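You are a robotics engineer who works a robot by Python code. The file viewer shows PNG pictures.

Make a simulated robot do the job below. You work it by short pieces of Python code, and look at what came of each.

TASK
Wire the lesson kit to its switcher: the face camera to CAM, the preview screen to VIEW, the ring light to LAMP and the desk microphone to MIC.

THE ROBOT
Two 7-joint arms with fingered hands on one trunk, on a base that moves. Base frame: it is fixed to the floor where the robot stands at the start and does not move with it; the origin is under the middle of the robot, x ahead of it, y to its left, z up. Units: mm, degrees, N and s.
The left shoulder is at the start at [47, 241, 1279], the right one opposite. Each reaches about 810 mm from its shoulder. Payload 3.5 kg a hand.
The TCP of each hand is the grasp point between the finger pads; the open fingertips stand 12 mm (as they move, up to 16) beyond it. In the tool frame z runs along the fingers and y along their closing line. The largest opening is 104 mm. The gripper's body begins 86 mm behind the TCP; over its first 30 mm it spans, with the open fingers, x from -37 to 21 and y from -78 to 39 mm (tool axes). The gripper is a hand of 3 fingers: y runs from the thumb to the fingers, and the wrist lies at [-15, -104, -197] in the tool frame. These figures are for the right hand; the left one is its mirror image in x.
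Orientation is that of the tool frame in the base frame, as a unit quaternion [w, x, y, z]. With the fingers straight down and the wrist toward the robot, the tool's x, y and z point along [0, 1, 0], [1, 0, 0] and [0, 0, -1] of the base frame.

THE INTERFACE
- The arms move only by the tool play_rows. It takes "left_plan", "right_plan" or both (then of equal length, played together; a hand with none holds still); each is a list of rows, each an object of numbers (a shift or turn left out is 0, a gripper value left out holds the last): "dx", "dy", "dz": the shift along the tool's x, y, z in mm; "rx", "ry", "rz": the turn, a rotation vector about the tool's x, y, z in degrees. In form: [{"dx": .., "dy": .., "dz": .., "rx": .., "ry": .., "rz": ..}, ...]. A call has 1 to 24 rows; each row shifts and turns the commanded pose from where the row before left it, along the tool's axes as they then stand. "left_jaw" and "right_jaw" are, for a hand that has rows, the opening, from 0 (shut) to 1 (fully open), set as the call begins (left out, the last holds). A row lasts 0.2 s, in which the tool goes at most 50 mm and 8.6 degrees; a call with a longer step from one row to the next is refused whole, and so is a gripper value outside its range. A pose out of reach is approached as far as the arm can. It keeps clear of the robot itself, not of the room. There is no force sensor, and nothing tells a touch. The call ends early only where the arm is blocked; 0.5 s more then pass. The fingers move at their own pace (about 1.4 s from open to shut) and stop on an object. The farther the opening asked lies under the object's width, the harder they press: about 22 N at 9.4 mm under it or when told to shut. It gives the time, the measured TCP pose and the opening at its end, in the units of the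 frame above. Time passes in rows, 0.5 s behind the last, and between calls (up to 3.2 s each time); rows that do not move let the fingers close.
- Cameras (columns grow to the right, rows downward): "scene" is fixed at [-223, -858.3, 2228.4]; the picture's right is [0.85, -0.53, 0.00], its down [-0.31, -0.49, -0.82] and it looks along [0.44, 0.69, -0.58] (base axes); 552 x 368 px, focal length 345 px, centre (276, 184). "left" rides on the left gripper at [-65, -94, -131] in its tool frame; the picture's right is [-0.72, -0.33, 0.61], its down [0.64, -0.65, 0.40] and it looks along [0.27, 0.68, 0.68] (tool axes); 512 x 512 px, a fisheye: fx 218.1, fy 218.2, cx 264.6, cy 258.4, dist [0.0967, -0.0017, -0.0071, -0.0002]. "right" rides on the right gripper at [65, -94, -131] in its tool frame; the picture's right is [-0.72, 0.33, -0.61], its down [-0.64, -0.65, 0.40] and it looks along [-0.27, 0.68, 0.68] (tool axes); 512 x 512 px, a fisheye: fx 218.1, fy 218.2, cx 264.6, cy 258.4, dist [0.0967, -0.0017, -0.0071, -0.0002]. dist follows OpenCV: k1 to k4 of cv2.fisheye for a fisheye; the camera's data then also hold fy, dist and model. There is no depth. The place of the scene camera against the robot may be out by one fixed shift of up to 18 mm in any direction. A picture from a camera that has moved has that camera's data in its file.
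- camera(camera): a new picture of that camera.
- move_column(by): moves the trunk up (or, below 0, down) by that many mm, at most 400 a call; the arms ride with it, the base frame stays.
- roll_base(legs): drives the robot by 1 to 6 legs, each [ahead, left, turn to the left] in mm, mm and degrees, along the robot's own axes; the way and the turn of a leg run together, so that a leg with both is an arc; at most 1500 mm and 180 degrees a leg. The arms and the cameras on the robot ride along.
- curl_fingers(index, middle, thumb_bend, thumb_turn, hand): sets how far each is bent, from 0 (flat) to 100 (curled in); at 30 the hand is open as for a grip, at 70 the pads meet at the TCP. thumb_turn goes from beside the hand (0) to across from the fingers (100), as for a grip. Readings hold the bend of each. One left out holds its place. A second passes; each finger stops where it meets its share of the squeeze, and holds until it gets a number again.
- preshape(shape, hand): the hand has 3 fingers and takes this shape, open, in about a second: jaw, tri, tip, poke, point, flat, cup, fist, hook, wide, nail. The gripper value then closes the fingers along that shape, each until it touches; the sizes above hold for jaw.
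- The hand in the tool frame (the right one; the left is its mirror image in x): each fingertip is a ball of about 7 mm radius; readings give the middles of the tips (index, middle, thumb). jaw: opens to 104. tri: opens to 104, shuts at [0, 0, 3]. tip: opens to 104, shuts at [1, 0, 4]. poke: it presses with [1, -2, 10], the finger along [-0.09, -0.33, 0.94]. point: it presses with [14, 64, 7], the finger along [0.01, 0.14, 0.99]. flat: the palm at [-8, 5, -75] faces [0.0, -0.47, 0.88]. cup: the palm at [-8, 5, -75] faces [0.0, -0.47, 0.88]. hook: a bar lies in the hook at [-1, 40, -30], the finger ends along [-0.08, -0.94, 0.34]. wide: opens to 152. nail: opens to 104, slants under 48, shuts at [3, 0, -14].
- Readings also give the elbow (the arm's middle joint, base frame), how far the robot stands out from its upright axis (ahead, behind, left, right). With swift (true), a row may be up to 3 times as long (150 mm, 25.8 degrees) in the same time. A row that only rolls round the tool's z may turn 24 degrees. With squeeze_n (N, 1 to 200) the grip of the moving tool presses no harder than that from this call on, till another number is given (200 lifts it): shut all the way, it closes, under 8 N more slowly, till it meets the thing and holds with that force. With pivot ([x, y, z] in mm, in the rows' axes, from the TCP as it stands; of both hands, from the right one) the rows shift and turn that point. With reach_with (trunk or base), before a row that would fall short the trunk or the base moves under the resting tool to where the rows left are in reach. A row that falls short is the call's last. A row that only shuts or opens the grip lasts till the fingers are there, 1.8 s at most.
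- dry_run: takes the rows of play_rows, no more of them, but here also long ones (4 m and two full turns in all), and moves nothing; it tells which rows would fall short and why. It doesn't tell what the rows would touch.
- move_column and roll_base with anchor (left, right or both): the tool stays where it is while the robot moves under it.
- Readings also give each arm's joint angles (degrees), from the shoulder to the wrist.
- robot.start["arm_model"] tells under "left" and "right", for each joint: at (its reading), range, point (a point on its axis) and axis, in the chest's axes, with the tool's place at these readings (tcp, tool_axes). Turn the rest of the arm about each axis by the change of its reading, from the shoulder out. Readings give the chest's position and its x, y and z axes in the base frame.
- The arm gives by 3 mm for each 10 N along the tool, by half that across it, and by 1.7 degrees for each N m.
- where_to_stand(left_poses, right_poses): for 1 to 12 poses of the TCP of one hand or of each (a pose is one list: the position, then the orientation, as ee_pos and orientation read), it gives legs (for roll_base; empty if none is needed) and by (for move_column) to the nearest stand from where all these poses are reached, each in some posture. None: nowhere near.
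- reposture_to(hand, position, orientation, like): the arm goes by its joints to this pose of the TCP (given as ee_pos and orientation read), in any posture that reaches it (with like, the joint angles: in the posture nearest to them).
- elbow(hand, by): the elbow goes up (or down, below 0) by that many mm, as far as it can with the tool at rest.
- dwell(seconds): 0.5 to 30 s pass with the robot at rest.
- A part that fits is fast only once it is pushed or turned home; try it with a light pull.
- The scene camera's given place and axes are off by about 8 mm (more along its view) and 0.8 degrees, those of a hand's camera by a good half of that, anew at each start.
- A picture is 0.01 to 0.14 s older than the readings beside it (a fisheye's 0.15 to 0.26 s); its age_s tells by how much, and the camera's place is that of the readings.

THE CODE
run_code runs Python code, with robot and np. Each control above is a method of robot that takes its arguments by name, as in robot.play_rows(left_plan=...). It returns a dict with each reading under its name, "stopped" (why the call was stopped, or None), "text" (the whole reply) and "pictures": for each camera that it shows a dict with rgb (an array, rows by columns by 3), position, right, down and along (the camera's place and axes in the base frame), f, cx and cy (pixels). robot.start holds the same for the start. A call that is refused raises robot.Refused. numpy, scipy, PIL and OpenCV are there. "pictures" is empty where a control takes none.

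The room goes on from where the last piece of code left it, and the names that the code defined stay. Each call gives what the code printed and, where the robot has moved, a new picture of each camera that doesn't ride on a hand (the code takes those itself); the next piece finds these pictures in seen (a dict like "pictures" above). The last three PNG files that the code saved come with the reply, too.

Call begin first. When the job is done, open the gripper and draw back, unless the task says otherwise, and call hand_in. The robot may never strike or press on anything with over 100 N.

Request:
begin()

```text
The code runs in /workdir/runs/start0.
t: 0.0
left_ee_pos: [478.7, 303.3, 1033.9]
left_orientation: [0.0, 0.706, 0.708, 0.001]
left_width: 103.6
left_shape: jaw
left_bend: [30.0, 30.0, 30.0, 97.0]
left_fingertips: [[-6.0, 58.2, 2.7], [12.4, 58.7, 3.1], [0.1, -58.3, 2.3]]
left_joint angles: [-43.3, 126.3, 25.6, 120.0, 52.3, -39.0, 83.0]
left_elbow: [207.3, 476.9, 1387.7]
right_ee_pos: [449.6, -82.3, 987.4]
right_orientation: [0.0, 0.708, 0.706, 0.0]
right_width: 103.7
right_shape: jaw
right_bend: [30.0, 30.0, 30.0, 97.0]
right_fingertips: [[6.3, 57.8, 3.3], [-10.4, 58.4, 3.1], [-0.6, -58.1, 2.4]]
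right_joint angles: [85.9, 30.8, -100.1, 118.9, -140.8, 82.7, -84.7]
right_elbow: [317.1, -369.6, 1228.7]
trunk travel left (down, up): [-375.0, 379.0]
robot x, y, heading: [-0.8, 1.5, -0.0]
stands out: [556.0, 240.0, 554.0, 433.0]
chest position: [26.7, -0.7, 1281.7]
chest axes: [[0.9972, 0.0, -0.0753], [0.0, 1.0, 0.0], [0.0753, 0.0, 0.9972]]
at 0 s; pictures: scene
```

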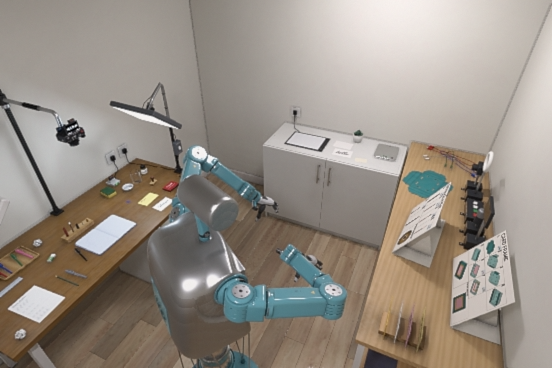

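```python
from PIL import Image
import numpy as np, json
print({k:(v if k not in('pictures',) else list(v)) for k,v in robot.start.items() if k!='text'})
p=robot.start['pictures']['scene']
print({k:v for k,v in p.items() if k!='rgb'})
Image.fromarray(p['rgb']).resize((1656,1104),Image.LANCZOS).save('s.png')
for c in ['left','right']:
    r=robot.camera(camera=c)
    q=r['pictures'][c]
    print({k:v for k,v in q.items() if k!='rgb'})
    Image.fromarray(q['rgb']).resize((1024,1024),Image.LANCZOS).save(c+'.png')
```

```text
{'stopped': None, 't': 0.0, 'left_ee_pos': [478.7, 303.3, 1033.9], 'left_orientation': [0.0, 0.706, 0.708, 0.001], 'left_width': 103.6, 'left_shape': 'jaw', 'left_bend': [30.0, 30.0, 30.0, 97.0], 'left_fingertips': [[-6.0, 58.2, 2.7], [12.4, 58.7, 3.1], [0.1, -58.3, 2.3]], 'left_joint angles': [-43.3, 126.3, 25.6, 120.0, 52.3, -39.0, 83.0], 'left_elbow': [207.3, 476.9, 1387.7], 'right_ee_pos': [449.6, -82.3, 987.4], 'right_orientation': [0.0, 0.708, 0.706, 0.0], 'right_width': 103.7, 'right_shape': 'jaw', 'right_bend': [30.0, 30.0, 30.0, 97.0], 'right_fingertips': [[6.3, 57.8, 3.3], [-10.4, 58.4, 3.1], [-0.6, -58.1, 2.4]], 'right_joint angles': [85.9, 30.8, -100.1, 118.9, -140.8, 82.7, -84.7], 'right_elbow': [317.1, -369.6, 1228.7], 'trunk travel left (down, up)': [-375.0, 379.0], 'robot x, y, heading': [-0.8, 1.5, -0.0], 'stands out': [556.0, 240.0, 554.0, 433.0], 'chest position': [26.7, -0.7, 1281.7], 'chest axes': [[0.9972, 0.0, -0.0753], [0.0, 1.0, 0.0], [0.0753, 0.0, 0.9972]], 'pictures': ['scene', 'right', 'left'], 'arm_model': {'left': {'at': [-43.34, 126.35, 25.61, 119.97, 52.28, -39.01, 82.97], 'range': [[-66.0, 170.0], [-23.0, 147.0], [-147.0, 147.0], [2.0, 144.0], [-164.0, 164.0], [-115.0, 115.0], [-172.0, 172.0]], 'point': [[20.0, 173.5,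 0.0], [20.0, 240.5, 0.0], [56.8, 313.4, 39.0], [168.4, 476.1, 119.5], [242.3, 436.8, 77.6], [350.6, 318.7, -23.2], [386.9, 318.7, -64.5]], 'axis': [[0.0, -1.0, 0.0], [0.7272, 0.0, -0.6864], [-0.4068, -0.8054, -0.431], [-0.1841, 0.5344, -0.8249], [-0.572, 0.6243, 0.5321], [-0.745, -0.1238, -0.6555], [-0.6606, -0.0004, 0.7508]], 'slides': [False, False, False, False, False, False, False], 'tcp': [469.7, 303.6, -211.9], 'tool_axes': [[-0.0012, 1.0, -0.0006], [0.9971, 0.0013, 0.0757], [0.0757, -0.0005, -0.9971]]}, 'right': {'at': [85.85, 30.82, -100.1, 118.87, -140.81, 82.74, -84.75], 'range': [[-66.0, 170.0], [-23.0, 147.0], [-147.0, 147.0], [2.0, 144.0], [-164.0, 164.0], [-115.0, 115.0], [-172.0, 172.0]], 'point': [[20.0, -173.5, 0.0], [20.0, -240.5, 0.0], [97.5, -286.9, -5.6], [292.4, -370.8, -24.8], [322.2, -283.9, -43.1], [325.2, -96.9, -72.5], [361.5, -97.0, -113.8]], 'axis': [[0.0, -1.0, 0.0], [-0.0723, 0.0, -0.9974], [0.8565, -0.5124, -0.0621], [0.1608, 0.1506, 0.9754], [0.0159, 0.9878, -0.1551], [-0.7482, -0.0911, -0.6571], [0.6599, -0.0006, -0.7513]], 'slides': [False, False, False, False, False, False, False], 'tcp': [444.1, -82.0, -261.4], 'tool_axes': [[0.0007, 1.0, -0.0002], [0.9972, -0.0007, 0.0749], [0.0749, -0.0002, -0.9972]]}}}
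{'position': array([-223. , -858.3, 2228.4]), 'right': array([ 0.8465, -0.5324,  0.    ]), 'down': array([-0.3066, -0.4876, -0.8175]), 'along': array([ 0.4352,  0.692 , -0.576 ]), 'f': 345.0, 'cx': 276.0, 'cy': 184.0, 'age_s': 0.073}
{'position': array([ 385.9,  238.6, 1165.7]), 'right': array([-0.325 , -0.7198, -0.6134]), 'down': array([-0.6529,  0.64  , -0.405 ]), 'along': array([ 0.6841,  0.2689, -0.678 ]), 'f': 218.1, 'cx': 264.6, 'cy': 258.4, 'fy': 218.2, 'dist': array([ 0.0967, -0.0017, -0.0071, -0.0002]), 'model': 'fisheye', 'age_s': 0.184}
{'position': array([ 355.5,  -17.5, 1118.9]), 'right': array([ 0.3261, -0.7194,  0.6133]), 'down': array([-0.6544, -0.64  , -0.4029]), 'along': array([ 0.6823, -0.2699, -0.6795]), 'f': 218.1, 'cx': 264.6, 'cy': 258.4, 'fy': 218.2, 'dist': array([ 0.0967, -0.0017, -0.0071, -0.0002]), 'model': 'fisheye', 'age_s': 0.168}
at 0 s; pictures: s.png, left.png, right.png
```

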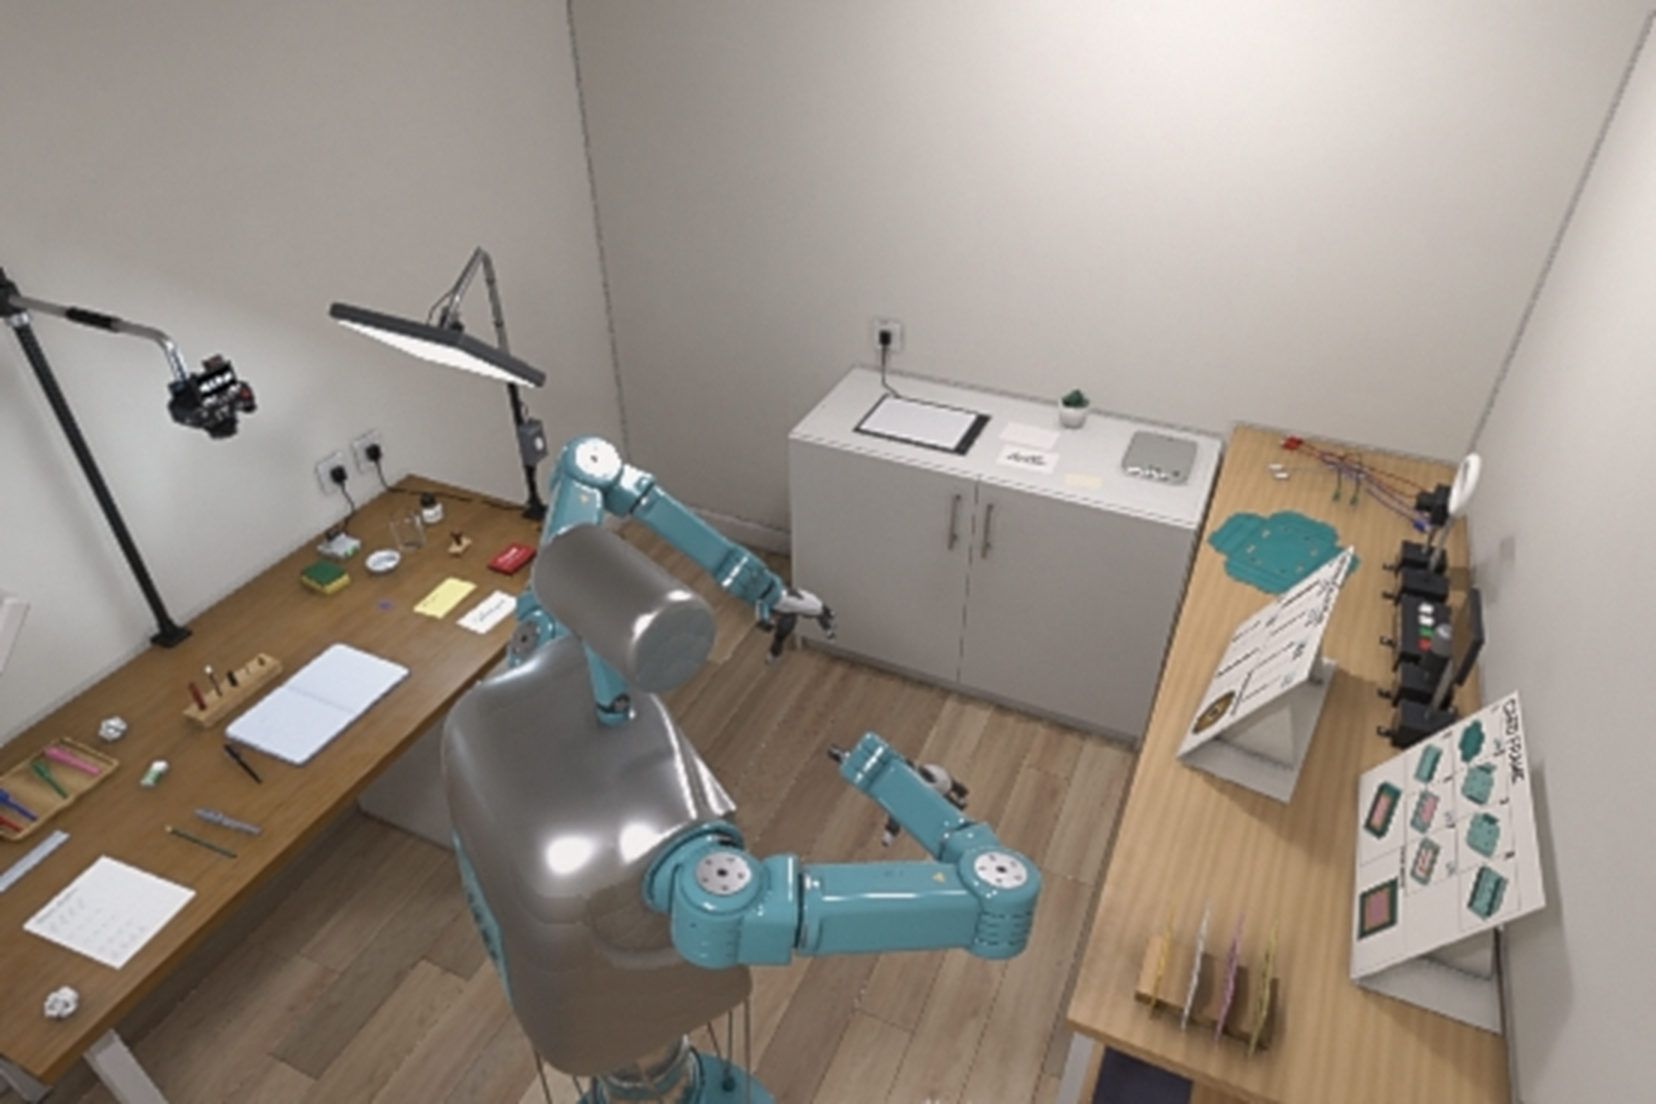

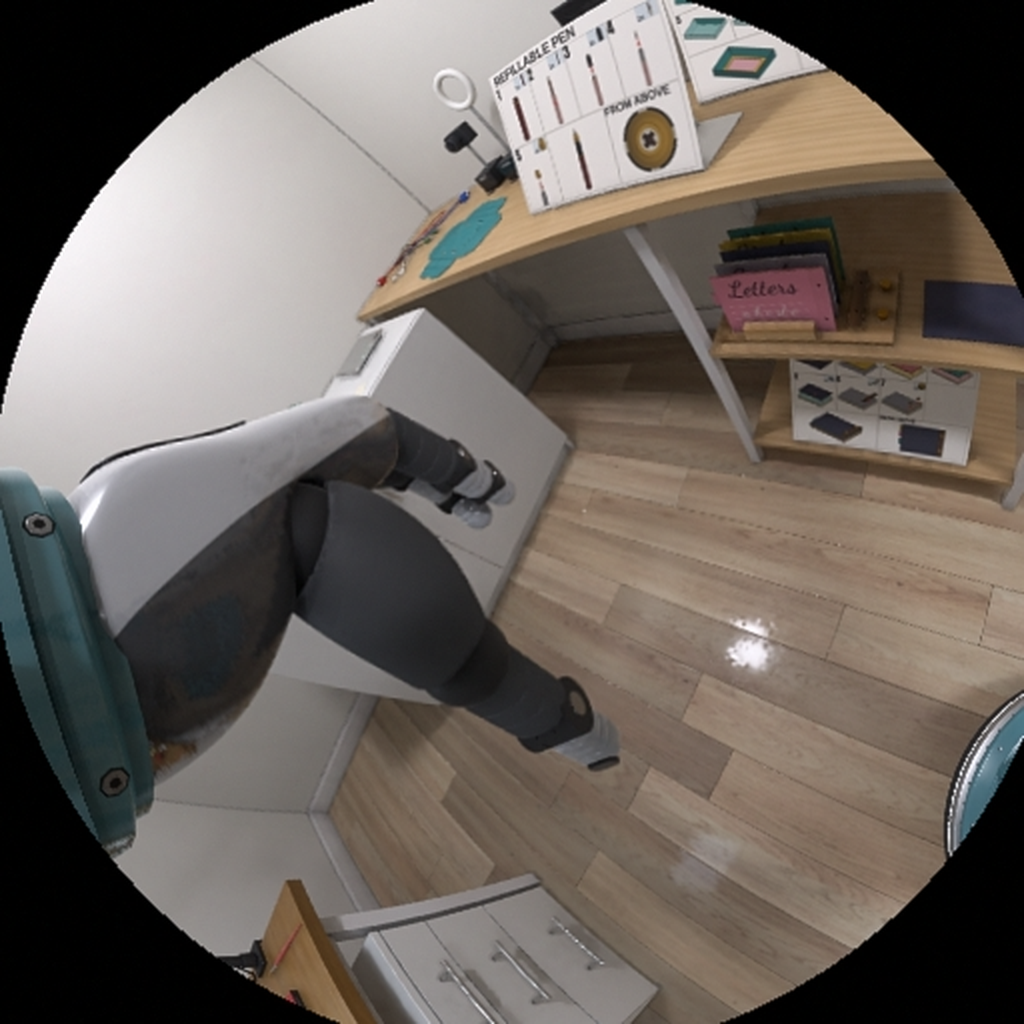

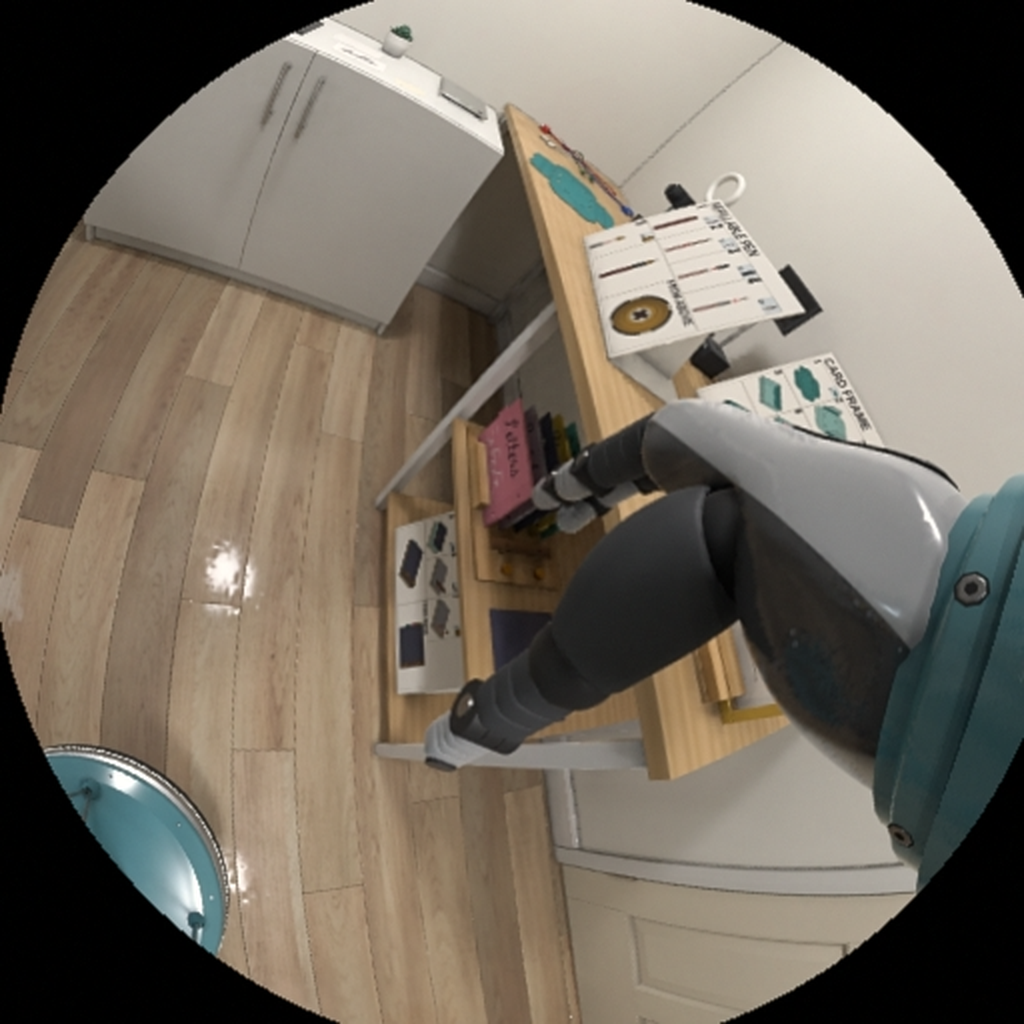

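```python
import cv2, time
from scipy.spatial.transform import Rotation as Rot
from PIL import ImageDraw
np.set_printoptions(precision=1,suppress=True,linewidth=160)
def ray(p,u,v):
    if p.get('model')=='fisheye':
        x=(u-p['cx'])/p['f']; y=(v-p['cy'])/p['fy']
        td=np.hypot(x,y); k=p['dist']; t=td
        for i in range(30):
            f=t*(1+k[0]*t**2+k[1]*t**4+k[2]*t**6+k[3]*t**8)-td
            df=1+3*k[0]*t**2+5*k[1]*t**4+7*k[2]*t**6+9*k[3]*t**8
            t-=f/df
        s=np.sin(t)/max(td,1e-9)
        d=np.array([x*s,y*s,np.cos(t)])
    else:
        d=np.array([(u-p['cx'])/p['f'],(v-p['cy'])/p['f'],1.]); d/=np.linalg.norm(d)
    return np.array(p['position'],float), d[0]*np.array(p['right'])+d[1]*np.array(p['down'])+d[2]*np.array(p['along'])
def proj(p,X):
    X=np.asarray(X,float); d=X-np.array(p['position'])
    x=d@np.array(p['right']); y=d@np.array(p['down']); z=d@np.array(p['along'])
    if p.get('model')=='fisheye':
        r=np.hypot(x,y); t=np.arctan2(r,z); k=p['dist']
        td=t*(1+k[0]*t**2+k[1]*t**4+k[2]*t**6+k[3]*t**8)
        r=np.maximum(r,1e-9)
        return np.stack([p['cx']+p['f']*td*x/r,p['cy']+p['fy']*td*y/r],-1)
    return np.stack([p['cx']+p['f']*x/z,p['cy']+p['f']*y/z],-1)
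def onz(p,u,v,z):
    o,d=ray(p,u,v); return o+d*(z-o[2])/d[2]
def tri(obs):
    A=np.zeros((3,3));b=np.zeros(3);R=[]
    for p,u,v in obs:
        o,d=ray(p,u,v); M=np.eye(3)-np.outer(d,d); A+=M;b+=M@o;R.append((o,M))
    X=np.linalg.solve(A,b)
    return X,[round(float(np.linalg.norm(M@(X-o))),1) for o,M in R]
S0=robot.start['pictures']['scene'];L0=robot.camera(camera='left')['pictures']['left'];R0=robot.camera(camera='right')['pictures']['right']
print(tri([(S0,1070/3,1020/3),(R0,650/2,765/2)]))
print(tri([(S0,1235/3,427/3),(R0,507/2,104/2),(L0,360/2,315/2)]))
print('ring',tri([(S0,1465/3,485/3),(R0,726/2,188/2),(L0,453/2,88/2)]))
print('card',tri([(S0,1353/3,548/3),(R0,718/2,201/2),(L0,489/2,76/2)]))
print('card bl',tri([(S0,1180/3,755/3),(R0,610/2,357/2),(L0,703/2,170/2)]))
print('cab',tri([(S0,1197/3,525/3),(R0,503/2,151/2),(L0,422/2,310/2)]))
Image.fromarray(S0['rgb']).crop((380,130,520,270)).resize((1120,1120),Image.BICUBIC).save('s.png')
```

```text
(array([ 497.1, -350.5,  842.8]), [3.9, 3.9])
(array([2012.8,  617.4,  876.5]), [38.6, 17.5, 26.9])
ring (array([1724.6,  -82.8, 1166.4]), [23.1, 13.4, 12.2])
card (array([1404.2,  -75.1, 1133.3]), [22.4, 18.3, 10.1])
card bl (array([ 970. , -114.1,  879.8]), [18.5, 12.4, 7.0])
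cab (array([1630.4,  403.8,  826. ]), [29.3, 12.1, 18.1])
at 0 s; pictures: s.png
```

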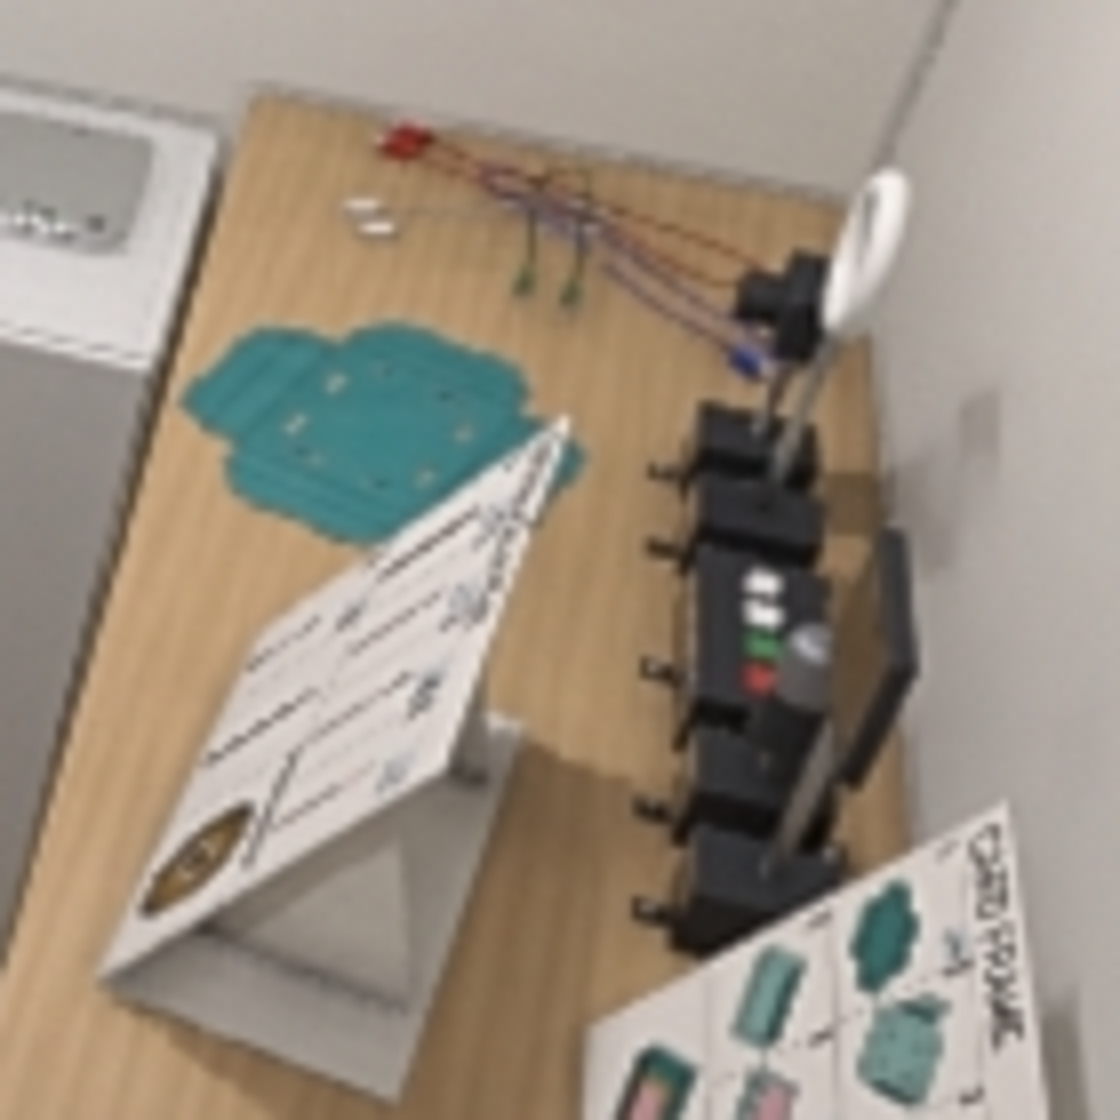

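```python
def sz(u,v,z): return onz(S0,u/3,v/3,z)
for n,(u,v,z) in dict(b_fl=(1070,1020,850),b_far=(1235,427,850),b_farback=(1468,467,850),b_back=(1510,1100,850),cab_fr=(1197,525,830),cab_fl=(790,437,830),cab_br=(1222,440,830),cab_floor_r=(1135,745,0),cab_floor_l=(800,645,0),desk1=(410,476,750),desk2=(50,1075,750),desk3=(510,660,750),
   card_bl=(1180,755,850),card_b2=(1290,800,850),card_b3=(1335,662,850),red=(1292,442,855),white=(1278,471,855),green=(1345,498,855),blue=(1420,525,855),cam=(1395,565,850),scr=(1392,742,850),c2=(1352,980,850),c2b=(1500,1032,850),leg=(1040,1100,500)).items():
    print(n,sz(u,v,z))
print(onz(R0,376/2,750/2,0),onz(R0,378/2,505/2,0),onz(R0,385/2,335/2,0),onz(R0,88/2,238/2,0))
print(onz(L0,757/2,460/2,0),onz(L0,1010/2,507/2,0),onz(L0,573/2,447/2,0))
print([onz(R0,u/2,v/2,0) for u,v in[(60,745),(150,770),(228,880)]])
```

```text
b_fl [ 497.8 -352.5  850. ]
b_far [2102.2  705.7  850. ]
b_farback [2442.   232.9  850. ]
b_back [ 911.9 -744.9  850. ]
cab_fr [1655.2  439.8  830. ]
cab_fl [1040.  1348.8  830. ]
cab_br [2044.7  696.6  830. ]
cab_floor_r [1701.5  497.4    0. ]
cab_floor_l [1097.1 1415.2    0. ]
desk1 [ 108.9 1843.1  750. ]
desk2 [-755.2  405.9  750. ]
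desk3 [ 97.  940.7 750. ]
card_bl [1018.   -80.9  850. ]
card_b2 [1097.7 -255.6  850. ]
card_b3 [1476.4  -69.4  850. ]
red [2156.1  560.1  855. ]
white [1995.9  479.3  855. ]
green [2027.7  304.3  855. ]
blue [2073.2  132.6  855. ]
cam [1881.5   68.6  850. ]
scr [1372.1 -265.3  850. ]
c2 [ 888.4 -525.3  850. ]
c2b [ 993.  -684.8  850. ]
leg [ 541.5 -301.9  500. ]
[ 517.1 -374.2    0. ] [1092.2  -11.6    0. ] [1696.3  405.9    0. ] [1087.5 1353.4    0. ]
[1101.8  -32.6    0. ] [ 517.4 -401.     0. ] [1692.8  398.9    0. ]
[array([127.2, 215.2,   0. ]), array([204.8,  34.8,   0. ]), array([  92.3, -221.6,    0. ])]
at 0 s; pictures: none, as the robot has not moved
```

```python
last=dict(robot.start)
def upd(r):
    global last
    last={**last,**{k:v for k,v in r.items() if k!='pictures'}}
    if r.get('stopped'): print('STOPPED:',r['stopped'])
    return r
def q2R(q): return Rot.from_quat([q[1],q[2],q[3],q[0]]).as_matrix()
def R2q(R):
    q=Rot.from_matrix(R).as_quat(); return [float(q[3]),float(q[0]),float(q[1]),float(q[2])]
def pose(h): return np.array(last[h+'_ee_pos'],float),q2R(last[h+'_orientation'])
def show():
    for k in ['t','left_ee_pos','left_orientation','left_width','left_joint angles','left_elbow','right_ee_pos','right_orientation','right_width','right_joint angles','right_elbow','robot x, y, heading','chest position','trunk travel left (down, up)','stands out']:
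        print(k,last[k])
r=upd(robot.move_column(by=260)); print(r['text'])
r=upd(robot.roll_base(legs=[[550,420,0],[560,60,-56.6]])); print(r['text'])
```

```text
t: 3.7
left_ee_pos: [479.3, 303.1, 1293.1]
left_orientation: [0.0, 0.706, 0.708, 0.001]
left_width: 103.6
left_shape: jaw
left_bend: [30.0, 30.0, 30.0, 97.0]
left_fingertips: [[-6.0, 58.2, 2.7], [12.4, 58.7, 3.1], [0.1, -58.3, 2.3]]
left_joint angles: [-50.5, 129.8, 27.5, 113.8, 56.1, -36.1, 80.4]
left_elbow: [192.8, 464.9, 1648.7]
right_ee_pos: [449.7, -81.4, 1245.9]
right_orientation: [-0.001, 0.708, 0.706, 0.0]
right_width: 103.7
right_shape: jaw
right_bend: [30.0, 30.0, 30.0, 97.0]
right_fingertips: [[6.3, 57.8, 3.3], [-10.4, 58.4, 3.1], [-0.6, -58.1, 2.4]]
right_joint angles: [81.8, 30.0, -99.3, 113.2, -139.7, 79.4, -88.4]
right_elbow: [292.9, -367.8, 1496.2]
trunk travel left (down, up): [-635.0, 119.0]
robot x, y, heading: [-0.8, 1.5, -0.0]
stands out: [555.0, 240.0, 542.0, 429.0]
chest position: [0.6, -0.4, 1538.7]
chest axes: [[1.0, 0.0, -0.0032], [0.0, 1.0, 0.0], [0.0032, 0.0, 1.0]]
STOPPED: stopped in leg 2: the robot was blocked (the scanner: something stands in the base's way); the commanded pose is now the measured one
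t: 14.7
left_ee_pos: [1543.9, 15.0, 1294.3]
left_orientation: [0.0, 0.952, 0.306, 0.0]
left_width: 103.6
left_shape: jaw
left_bend: [30.0, 30.0, 30.0, 97.0]
left_fingertips: [[-6.0, 58.2, 2.7], [12.4, 58.7, 3.1], [0.1, -58.3, 2.3]]
left_joint angles: [-50.5, 129.9, 27.6, 113.8, 56.2, -36.2, 80.4]
left_elbow: [1506.6, 340.9, 1649.7]
right_ee_pos: [1213.4, -183.8, 1247.0]
right_orientation: [-0.001, 0.952, 0.305, 0.0]
right_width: 103.7
right_shape: jaw
right_bend: [30.0, 30.0, 30.0, 97.0]
right_fingertips: [[6.3, 57.8, 3.3], [-10.4, 58.4, 3.1], [-0.6, -58.1, 2.4]]
right_joint angles: [81.9, 30.0, -99.2, 113.2, -139.6, 79.4, -88.5]
right_elbow: [891.8, -218.3, 1493.3]
trunk travel left (down, up): [-634.0, 120.0]
robot x, y, heading: [1018.9, 228.3, -54.3]
stands out: [555.0, 240.0, 542.0, 429.0]
chest position: [1018.1, 229.3, 1540.0]
chest axes: [[0.5818, -0.8133, -0.0031], [0.8133, 0.5818, 0.0], [0.0018, -0.0025, 1.0]]
stopped in leg 2: the robot was blocked (the scanner: something stands in the base's way); the commanded pose is now the measured one
at 15 s; pictures: scene
```

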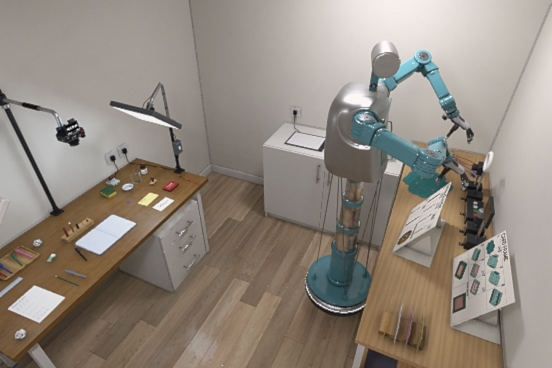

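```python
PICS={}
def snap(c,name=None,save=True,scale=2):
    r=robot.camera(camera=c); upd(r)
    q=r['pictures'][c]
    if c!='scene':
        q['tcp']=np.array(last[c+'_ee_pos']); q['R']=q2R(last[c+'_orientation'])
    if name: PICS[name]=q
    if save:
        im=Image.fromarray(q['rgb']); im.resize((im.width*scale,im.height*scale),Image.LANCZOS).save(c+'.png')
    return q
L1=snap('left','L1');R1=snap('right','R1');S1=snap('scene','S1',scale=3)
```

```text
at 15 s; pictures: left.png, right.png, scene.png
```

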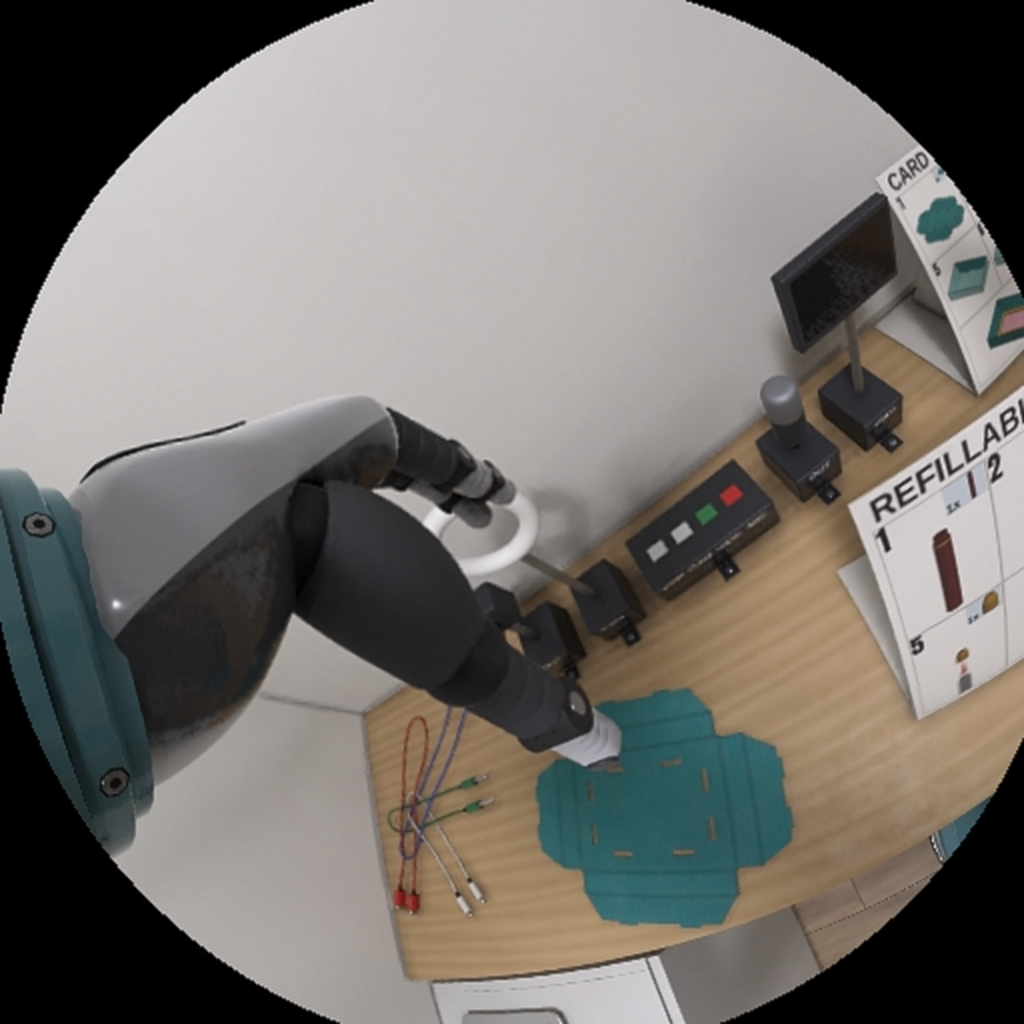

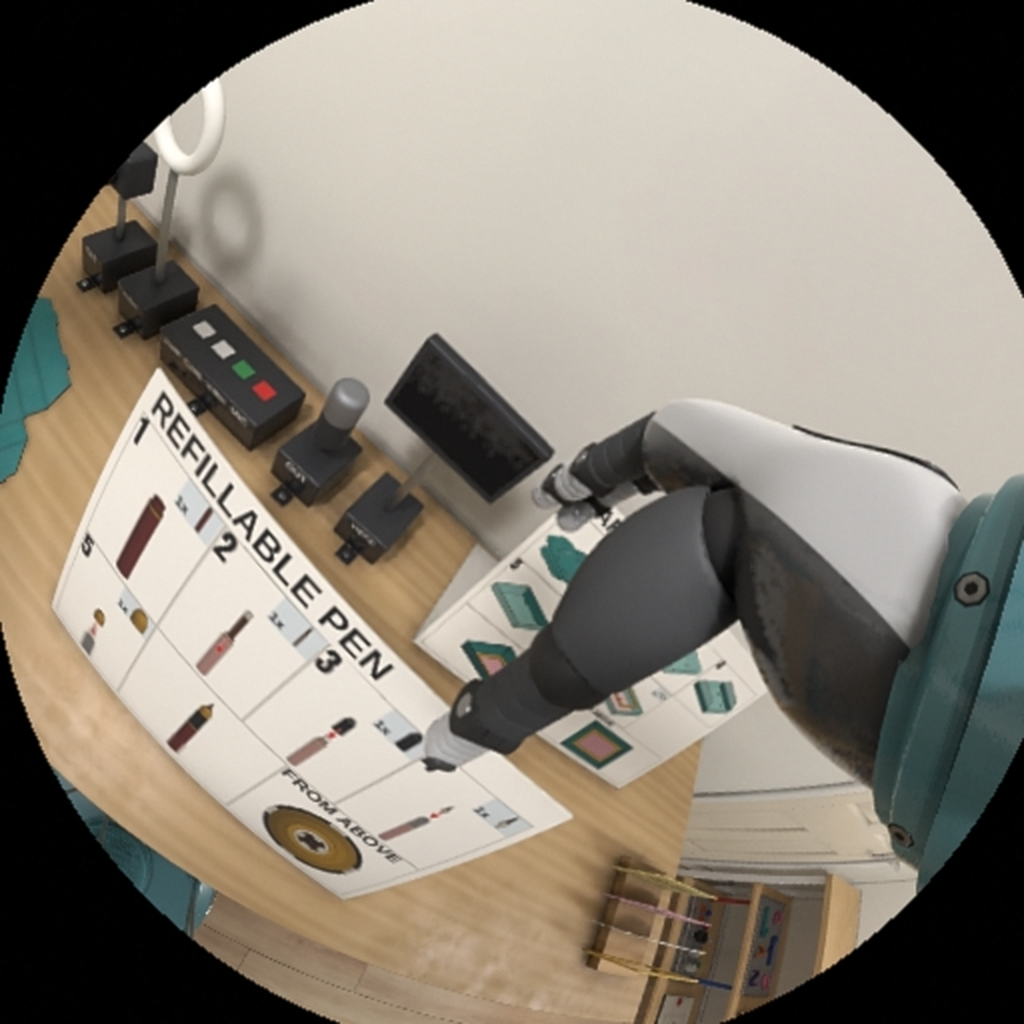

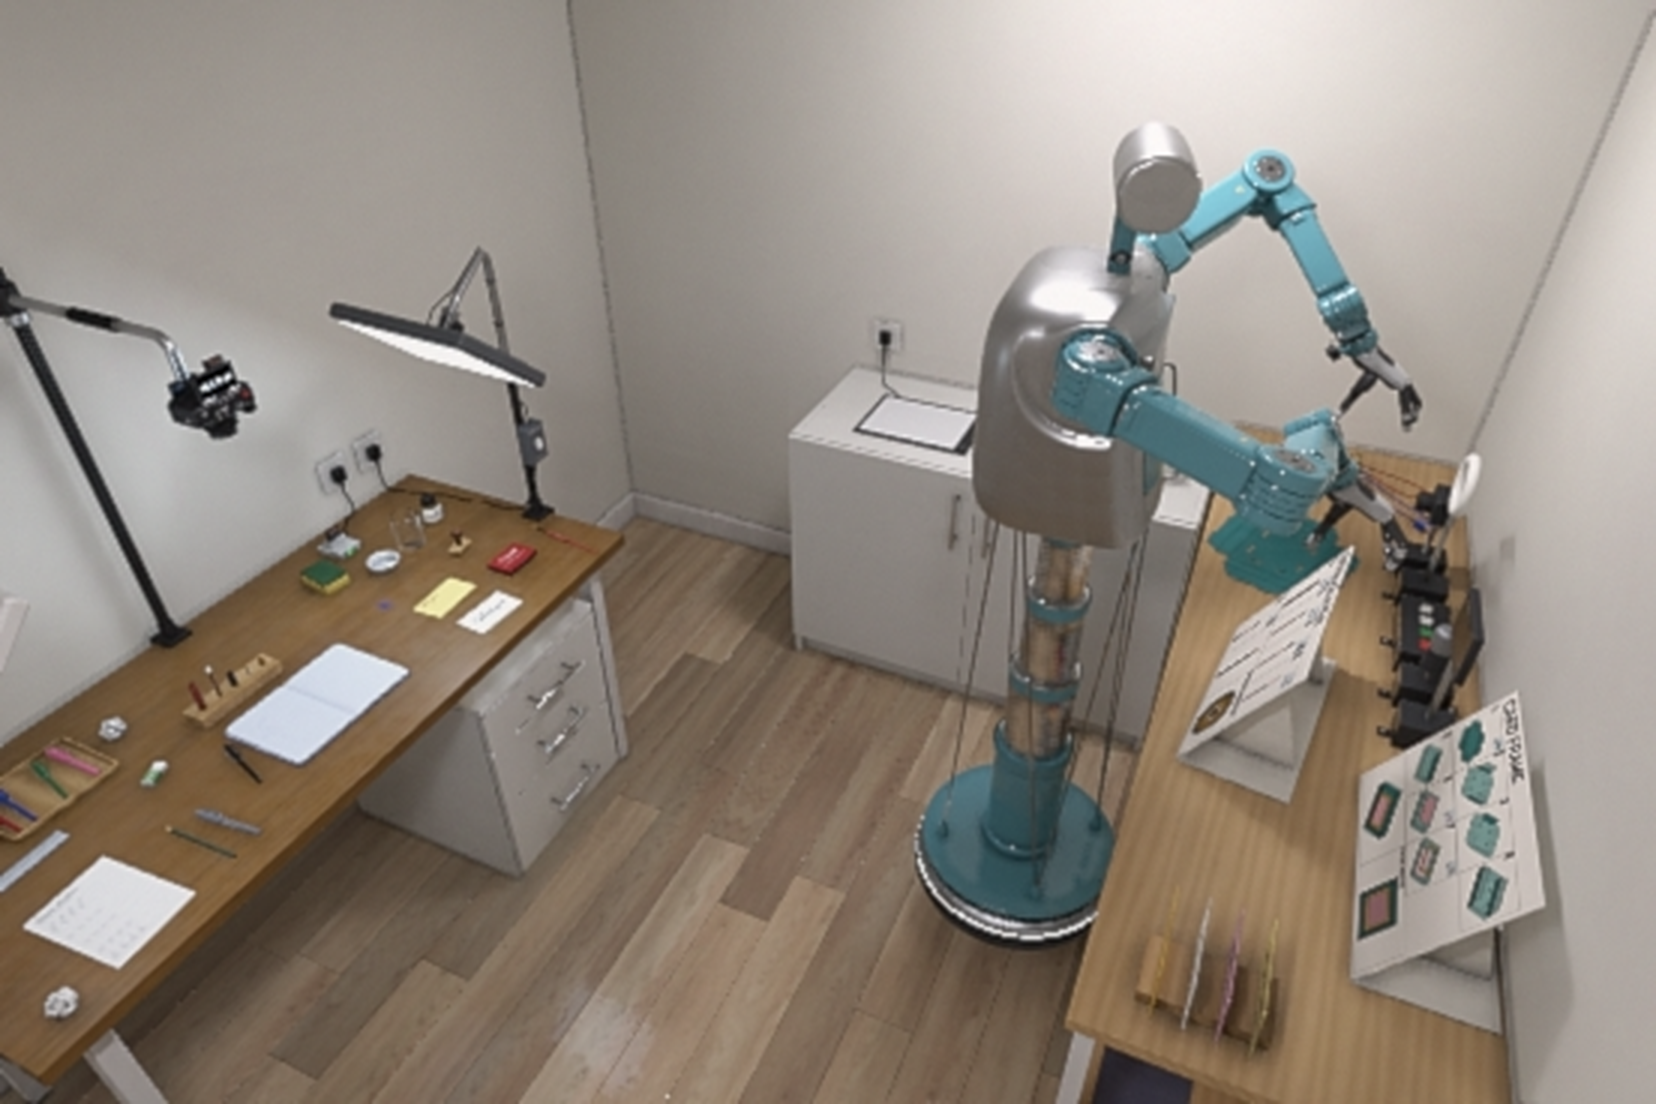

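```python
def view(p,target,fov=30,size=900,up=(0,0,1),name=None,interp=cv2.INTER_CUBIC,gamma=1.0):
    o=np.array(p['position'],float); a=np.array(target,float)-o; a/=np.linalg.norm(a)
    up=np.array(up,float); r=np.cross(a,up); r/=np.linalg.norm(r); d=np.cross(a,r)
    W,H=(size,size) if np.isscalar(size) else size
    f=W/2/np.tan(np.radians(fov/2))
    uu,vv=np.meshgrid(np.arange(W),np.arange(H))
    D=((uu-W/2)/f)[...,None]*r+((vv-H/2)/f)[...,None]*d+a
    m=proj(p,o+D*100).astype(np.float32)
    im=cv2.remap(p['rgb'],m[...,0],m[...,1],interp)
    if gamma!=1: im=(255*(im/255.)**gamma).astype(np.uint8)
    q=dict(rgb=im,position=o,right=r,down=d,along=a,f=f,cx=W/2,cy=H/2)
    if name: Image.fromarray(im).save(name)
    return q
for n,a,b in [('red',(732,494),(264,391)),('green',(707,515),(243,370)),('w1',(657,550),(204,329)),('w2',(682,533),(223,349)),('cardTL',(849,507),(160,368)),('cardBL',(918,718),(53,606)),('mic',(779,388),(349,390)),('scrTL',(773,277),(437,334)),('scrTR',(882,196),(553,452)),('c2bl',(979,394),(416,639))]:
    print(n,tri([(L1,a[0]/2,a[1]/2),(R1,b[0]/2,b[1]/2)]))
```

```text
red (array([1551.3, -209.3,  936.9]), [2.5, 2.5])
green (array([1585.7, -188.8,  933.3]), [1.4, 1.4])
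w1 (array([1651.4, -148. ,  935. ]), [2.2, 2.2])
w2 (array([1618.4, -168.2,  934.3]), [1.6, 1.6])
cardTL (array([1425.6,  -83. , 1127.2]), [0.4, 0.4])
cardBL (array([1363.2,   47.5,  880.1]), [0.2, 0.2])
mic (array([1465.7, -258.4, 1049.8]), [3.2, 3.2])
scrTL (array([1440.6, -289.3, 1161. ]), [2.5, 2.5])
scrTR (array([1319.1, -356.7, 1164. ]), [1.4, 1.4])
c2bl (array([1223.5, -313.7,  894.8]), [0.3, 0.3])
at 15 s; pictures: none, as the robot has not moved
```

```python
ZT=880.
print([onz(L1,u/2,v/2,ZT) for u,v in [(409,978),(600,958),(800,903),(930,843),(363,715),(620,527)]])
print([onz(R1,u/2,v/2,ZT) for u,v in [(53,770),(200,888),(400,980),(560,1020),(200,277),(470,535)]])
TH=np.radians(33.4); O=np.array([500.,-360,0])
def setframe(th,o):
    global TH,O,B
    TH=th;O=np.array(o,float)
    # bench frame: X into the bench, Y to the left (along the bench), Z up
    B=np.array([[np.sin(th),np.cos(th),0],[-np.cos(th),np.sin(th),0],[0,0,1]])
setframe(TH,O)
def W(x,y=None,z=None):
    v=np.array([x,y,z],float) if y is not None else np.array(x,float)
    return v@B.T+O
def Bn(X): return (np.array(X,float)-O)@B
def ortho(p,x0,x1,y0,y1,z,s=1,name=None,grid=50,gamma=1.0):
    # picture: up = +X (into bench), left = +Y
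    ys=np.arange(y1,y0,-1/s); xs=np.arange(x1,x0,-1/s)
    YY,XX=np.meshgrid(ys,xs); P=np.stack([XX,YY,np.full_like(XX,z)],-1)
    m=proj(p,P@B.T+O).astype(np.float32)
    im=cv2.remap(p['rgb'],m[...,0],m[...,1],cv2.INTER_CUBIC)
    if gamma!=1: im=(255*(im/255.)**gamma).astype(np.uint8)
    I=Image.fromarray(im); 
    if grid:
        d=ImageDraw.Draw(I,'RGBA')
        for x in np.arange(np.ceil(x0/grid)*grid,x1,grid):
            d.line([(0,(x1-x)*s),(I.width,(x1-x)*s)],fill=(0,0,255,50)); d.text((2,(x1-x)*s),str(int(x)),fill=(255,255,0))
        for y in np.arange(np.ceil(y0/grid)*grid,y1,grid):
            d.line([((y1-y)*s,0),((y1-y)*s,I.height)],fill=(0,0,255,50)); d.text(((y1-y)*s+2,2),str(int(y)),fill=(255,255,0))
    if name: I.save(name)
    return I
ortho(L1,-100,650,500,2000,ZT,1,'a.png',100)
ortho(R1,-100,650,0,1500,ZT,1,'b.png',100)
```

```text
[array([2026.5,  592.4,  880. ]), array([1690.3,  377.3,  880. ]), array([1470.4,  245.5,  880. ]), array([1345.8,  173.3,  880. ]), array([2316.6,  153.9,  880. ]), array([1740.4, -218.1,  880. ])]
[array([1218. ,   85.1,  880. ]), array([1074. ,   -1.9,  880. ]), array([ 881.3, -126.7,  880. ]), array([ 666.6, -261.7,  880. ]), array([1813.3, -155. ,  880. ]), array([1336. , -462.7,  880. ])]
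at 15 s; pictures: a.png, b.png
```

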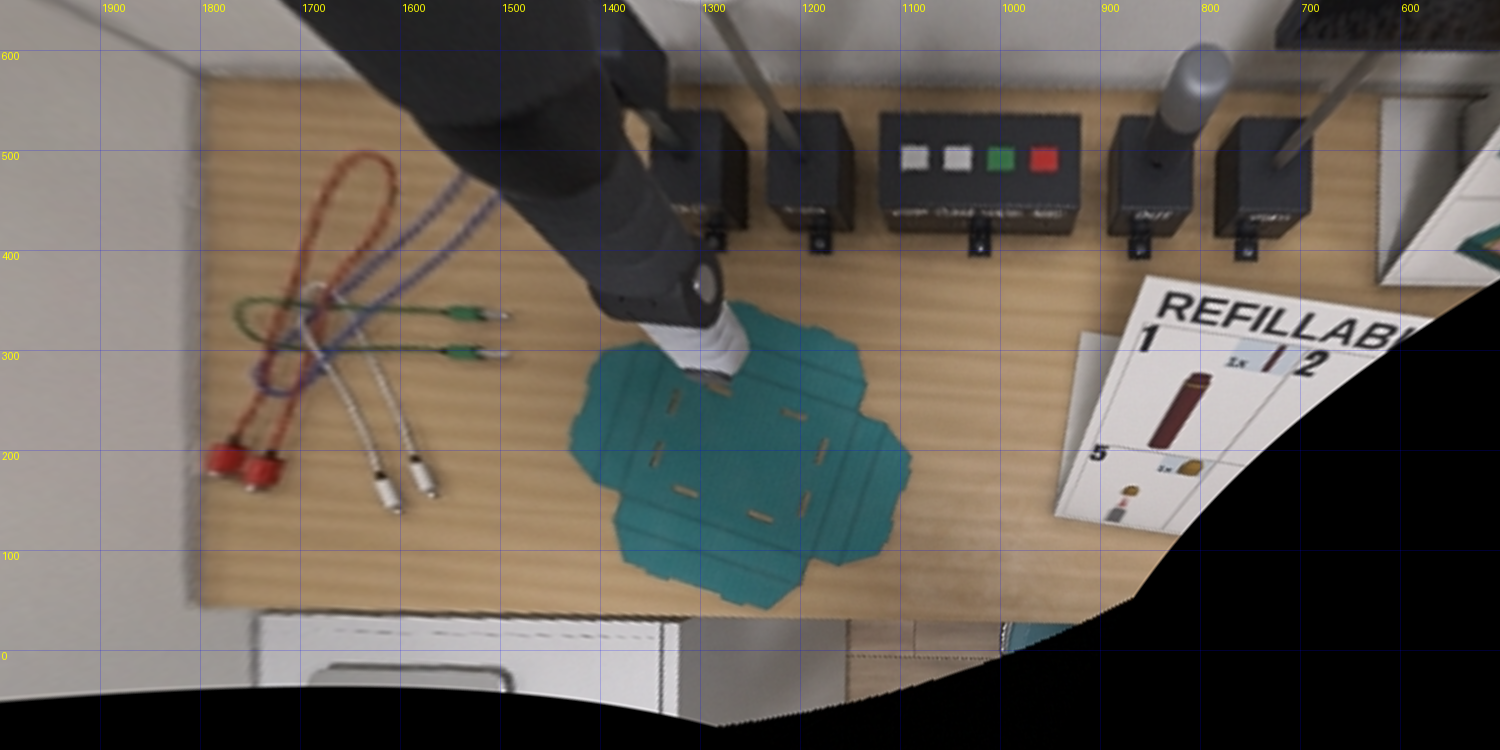

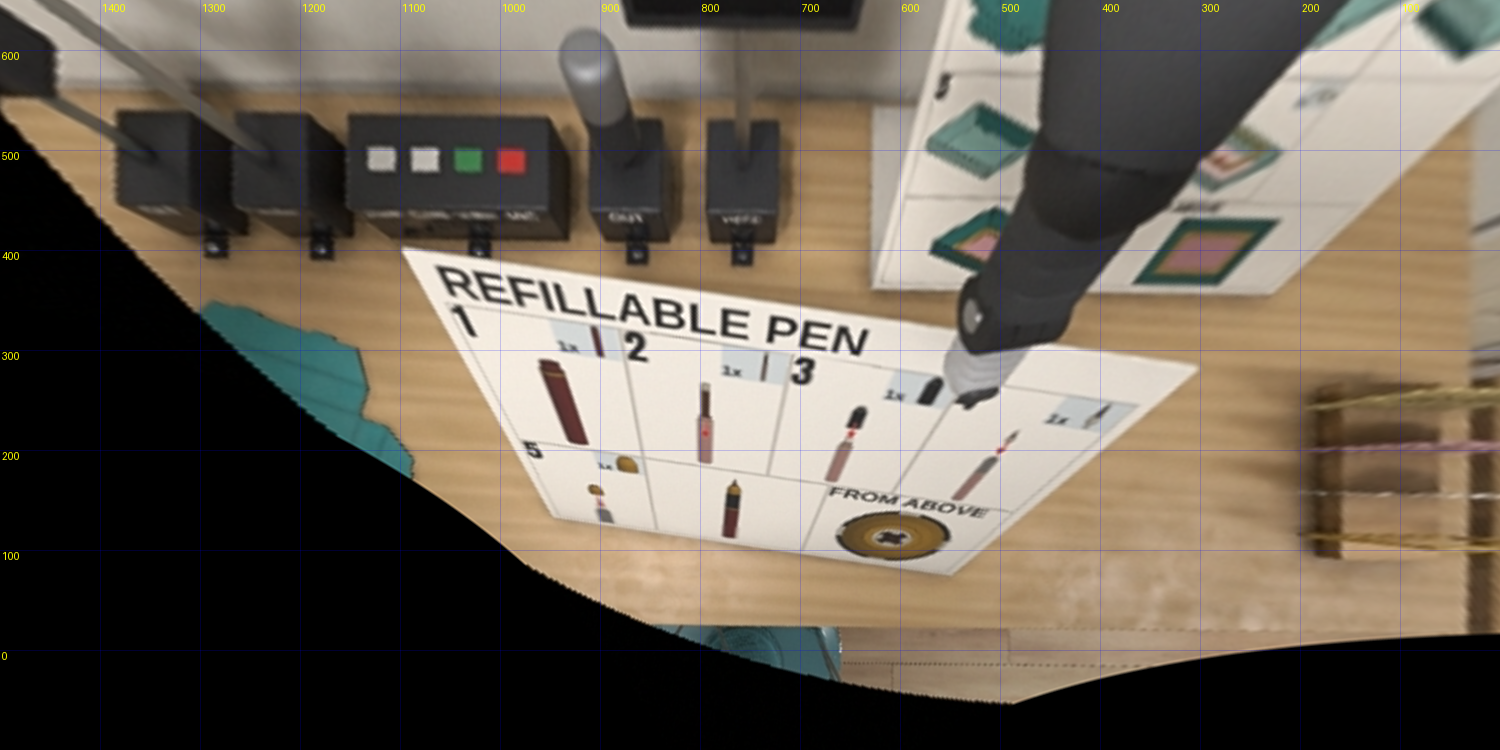

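```python
setframe(np.radians(32.6),[509,-374,0])
def bpose(h):
    p,R=pose(h); return Bn(p),B.T@R
def base_b():
    x,y,t=last['robot x, y, heading']; return Bn([x,y,0])[:2], t-(np.degrees(TH)-90)
def st():
    for h in['left','right']:
        p,R=bpose(h); print(h,p,'x',np.round(R[:,0],3).tolist(),'y',np.round(R[:,1],3).tolist(),'z',np.round(R[:,2],3).tolist(),'w',last[h+'_width'],'\n   q',last[h+'_joint angles'],'elb',Bn(last[h+'_elbow']))
    print('base',base_b(),'chest',Bn(last['chest position']),'t',last['t'])
def mkrows(p0,R0,wps,step=25,astep=6):
    rows=[]
    for p1,R1 in wps:
        rv=Rot.from_matrix(R0.T@R1).as_rotvec()
        n=max(1,int(np.ceil(max(np.linalg.norm(p1-p0)/step,np.degrees(np.linalg.norm(rv))/astep))))
        Rc=R0
        for i in range(n):
            d=Rc.T@((p1-p0)/n); r=np.degrees(rv/n)
            rows.append(dict(dx=float(d[0]),dy=float(d[1]),dz=float(d[2]),rx=float(r[0]),ry=float(r[1]),rz=float(r[2])))
            Rc=Rc@Rot.from_rotvec(rv/n).as_matrix()
        p0,R0=p1,R1
    return rows
def norm_wps(h,wps):
    p0,R0=bpose(h); out=[];R=R0
    for w in wps:
        if isinstance(w,tuple) and len(w)==2: p,R=np.array(w[0],float),w[1]
        else: p=np.array(w,float)
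        out.append((p,R))
    return p0,R0,out
def dry(h,*wps):
    p0,R0,w=norm_wps(h,wps); rows=mkrows(p0,R0,w,150,25)
    r=robot.dry_run(**{h+'_plan':rows}); print(r['text']); return r
def go(h,*wps,step=25,astep=6,jaw=None,quiet=False,**kw):
    p0,R0,w=norm_wps(h,wps); rows=mkrows(p0,R0,w,step,astep)
    for i in range(0,len(rows),24):
        a={h+'_plan':rows[i:i+24],**kw}
        if jaw is not None and i==0: a[h+'_jaw']=jaw
        r=upd(robot.play_rows(**a))
        if r.get('stopped'): break
    p,R=bpose(h); e=p-w[-1][0]; ea=np.degrees(np.linalg.norm(Rot.from_matrix(R.T@w[-1][1]).as_rotvec()))
    if not quiet or np.linalg.norm(e)>3: print(h,'at',p,'err',e,round(ea,2),'w',last[h+'_width'],'q',last[h+'_joint angles'])
    return r
def rotb(ax,deg):
    v={'x':[1,0,0],'y':[0,1,0],'z':[0,0,1]}[ax] if isinstance(ax,str) else np.array(ax)/np.linalg.norm(ax)
    return Rot.from_rotvec(np.radians(deg)*np.array(v,float)).as_matrix()
RD=np.array([[0,1,0],[1,0,0],[0,0,-1.]])
def drive(X,Y,hd=None,**kw):
    p,h=base_b(); d=np.array([X,Y])-p; c,s=np.cos(np.radians(h)),np.sin(np.radians(h))
    legs=[]
    if np.linalg.norm(d)>3: legs.append([float(c*d[0]+s*d[1]),float(-s*d[0]+c*d[1]),0])
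    if hd is not None and abs(hd-h)>0.5: legs.append([0,0,float(hd-h)])
    r=upd(robot.roll_base(legs=legs,**kw)); print('base',base_b()); return r
st()
for n,X in dict(ring=[1724.6,-82.8,1166.4],scrTL=[1440.6,-289.3,1161.],scrTR=[1319.1,-356.7,1164.],mic=[1465.7,-258.4,1049.8],cardTL=[1425.6,-83.,1127.2],cardBL=[1363.2,47.5,880.1]).items(): print(n,Bn(X))
print(Bn(onz(L1,648/2,958/2,850)),Bn(onz(R0,385/2,335/2,0)))
```

```text
left [ 229.9 1081.4 1294.3] x [-0.053, 0.999, 0.0] y [0.999, 0.053, 0.0] z [0.0, 0.0, -1.0] w 103.6 
   q [-50.5, 129.9, 27.6, 113.8, 56.2, -36.2, 80.4] elb [ -64.8 1225.6 1649.7]
right [ 219.3  695.9 1247. ] x [-0.051, 0.999, 0.001] y [0.999, 0.051, -0.002] z [-0.002, 0.001, -1.0] w 103.7 
   q [81.9, 30.0, -99.2, 113.2, -139.6, 79.4, -88.5] elb [  75.1  406.4 1493.3]
base (array([-232.7,  754.1]), np.float64(3.1000000000000014)) chest [-234.   753.9 1540. ] t 14.7
ring [ 409.6 1181.  1166.4]
scrTL [ 430.6  830.5 1161. ]
scrTR [ 421.9  691.8 1164. ]
mic [ 418.1  868.3 1049.8]
cardTL [ 248.7  929.  1127.2]
cardBL [105.1 946.7 880.1]
[ -17.9 1353.1  850. ] [ -17.3 1420.4    0. ]
at 15 s; pictures: none, as the robot has not moved
```

```python
drive(-260,800,0)
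drive(-240,1050)
st()
L2=snap('left','L2');R2=snap('right','R2')
ortho(L2,0,600,1350,1850,ZT,2,'a.png',50)
```

```text
base (array([-261. ,  799.6]), np.float64(-0.20000000000000284))
base (array([-240.8, 1043.4]), np.float64(0.29999999999999716))
left [ 235.8 1348.7 1294.1] x [-0.005, 1.0, -0.002] y [1.0, 0.005, -0.001] z [-0.001, -0.002, -1.0] w 103.6 
   q [-50.5, 129.9, 27.6, 113.8, 56.2, -36.2, 80.4] elb [ -51.7 1509.6 1653.8]
right [ 207.7  963.6 1247.2] x [-0.001, 1.0, 0.0] y [1.0, 0.001, 0.0] z [0.0, 0.0, -1.0] w 103.7 
   q [81.9, 30.0, -99.2, 113.2, -139.6, 79.4, -88.5] elb [  52.5  678.9 1497.8]
base (array([-240.8, 1043.4]), np.float64(0.29999999999999716)) chest [-241.2 1044.2 1539.7] t 19.1
at 19 s; pictures: scene, left.png, right.png, a.png
```

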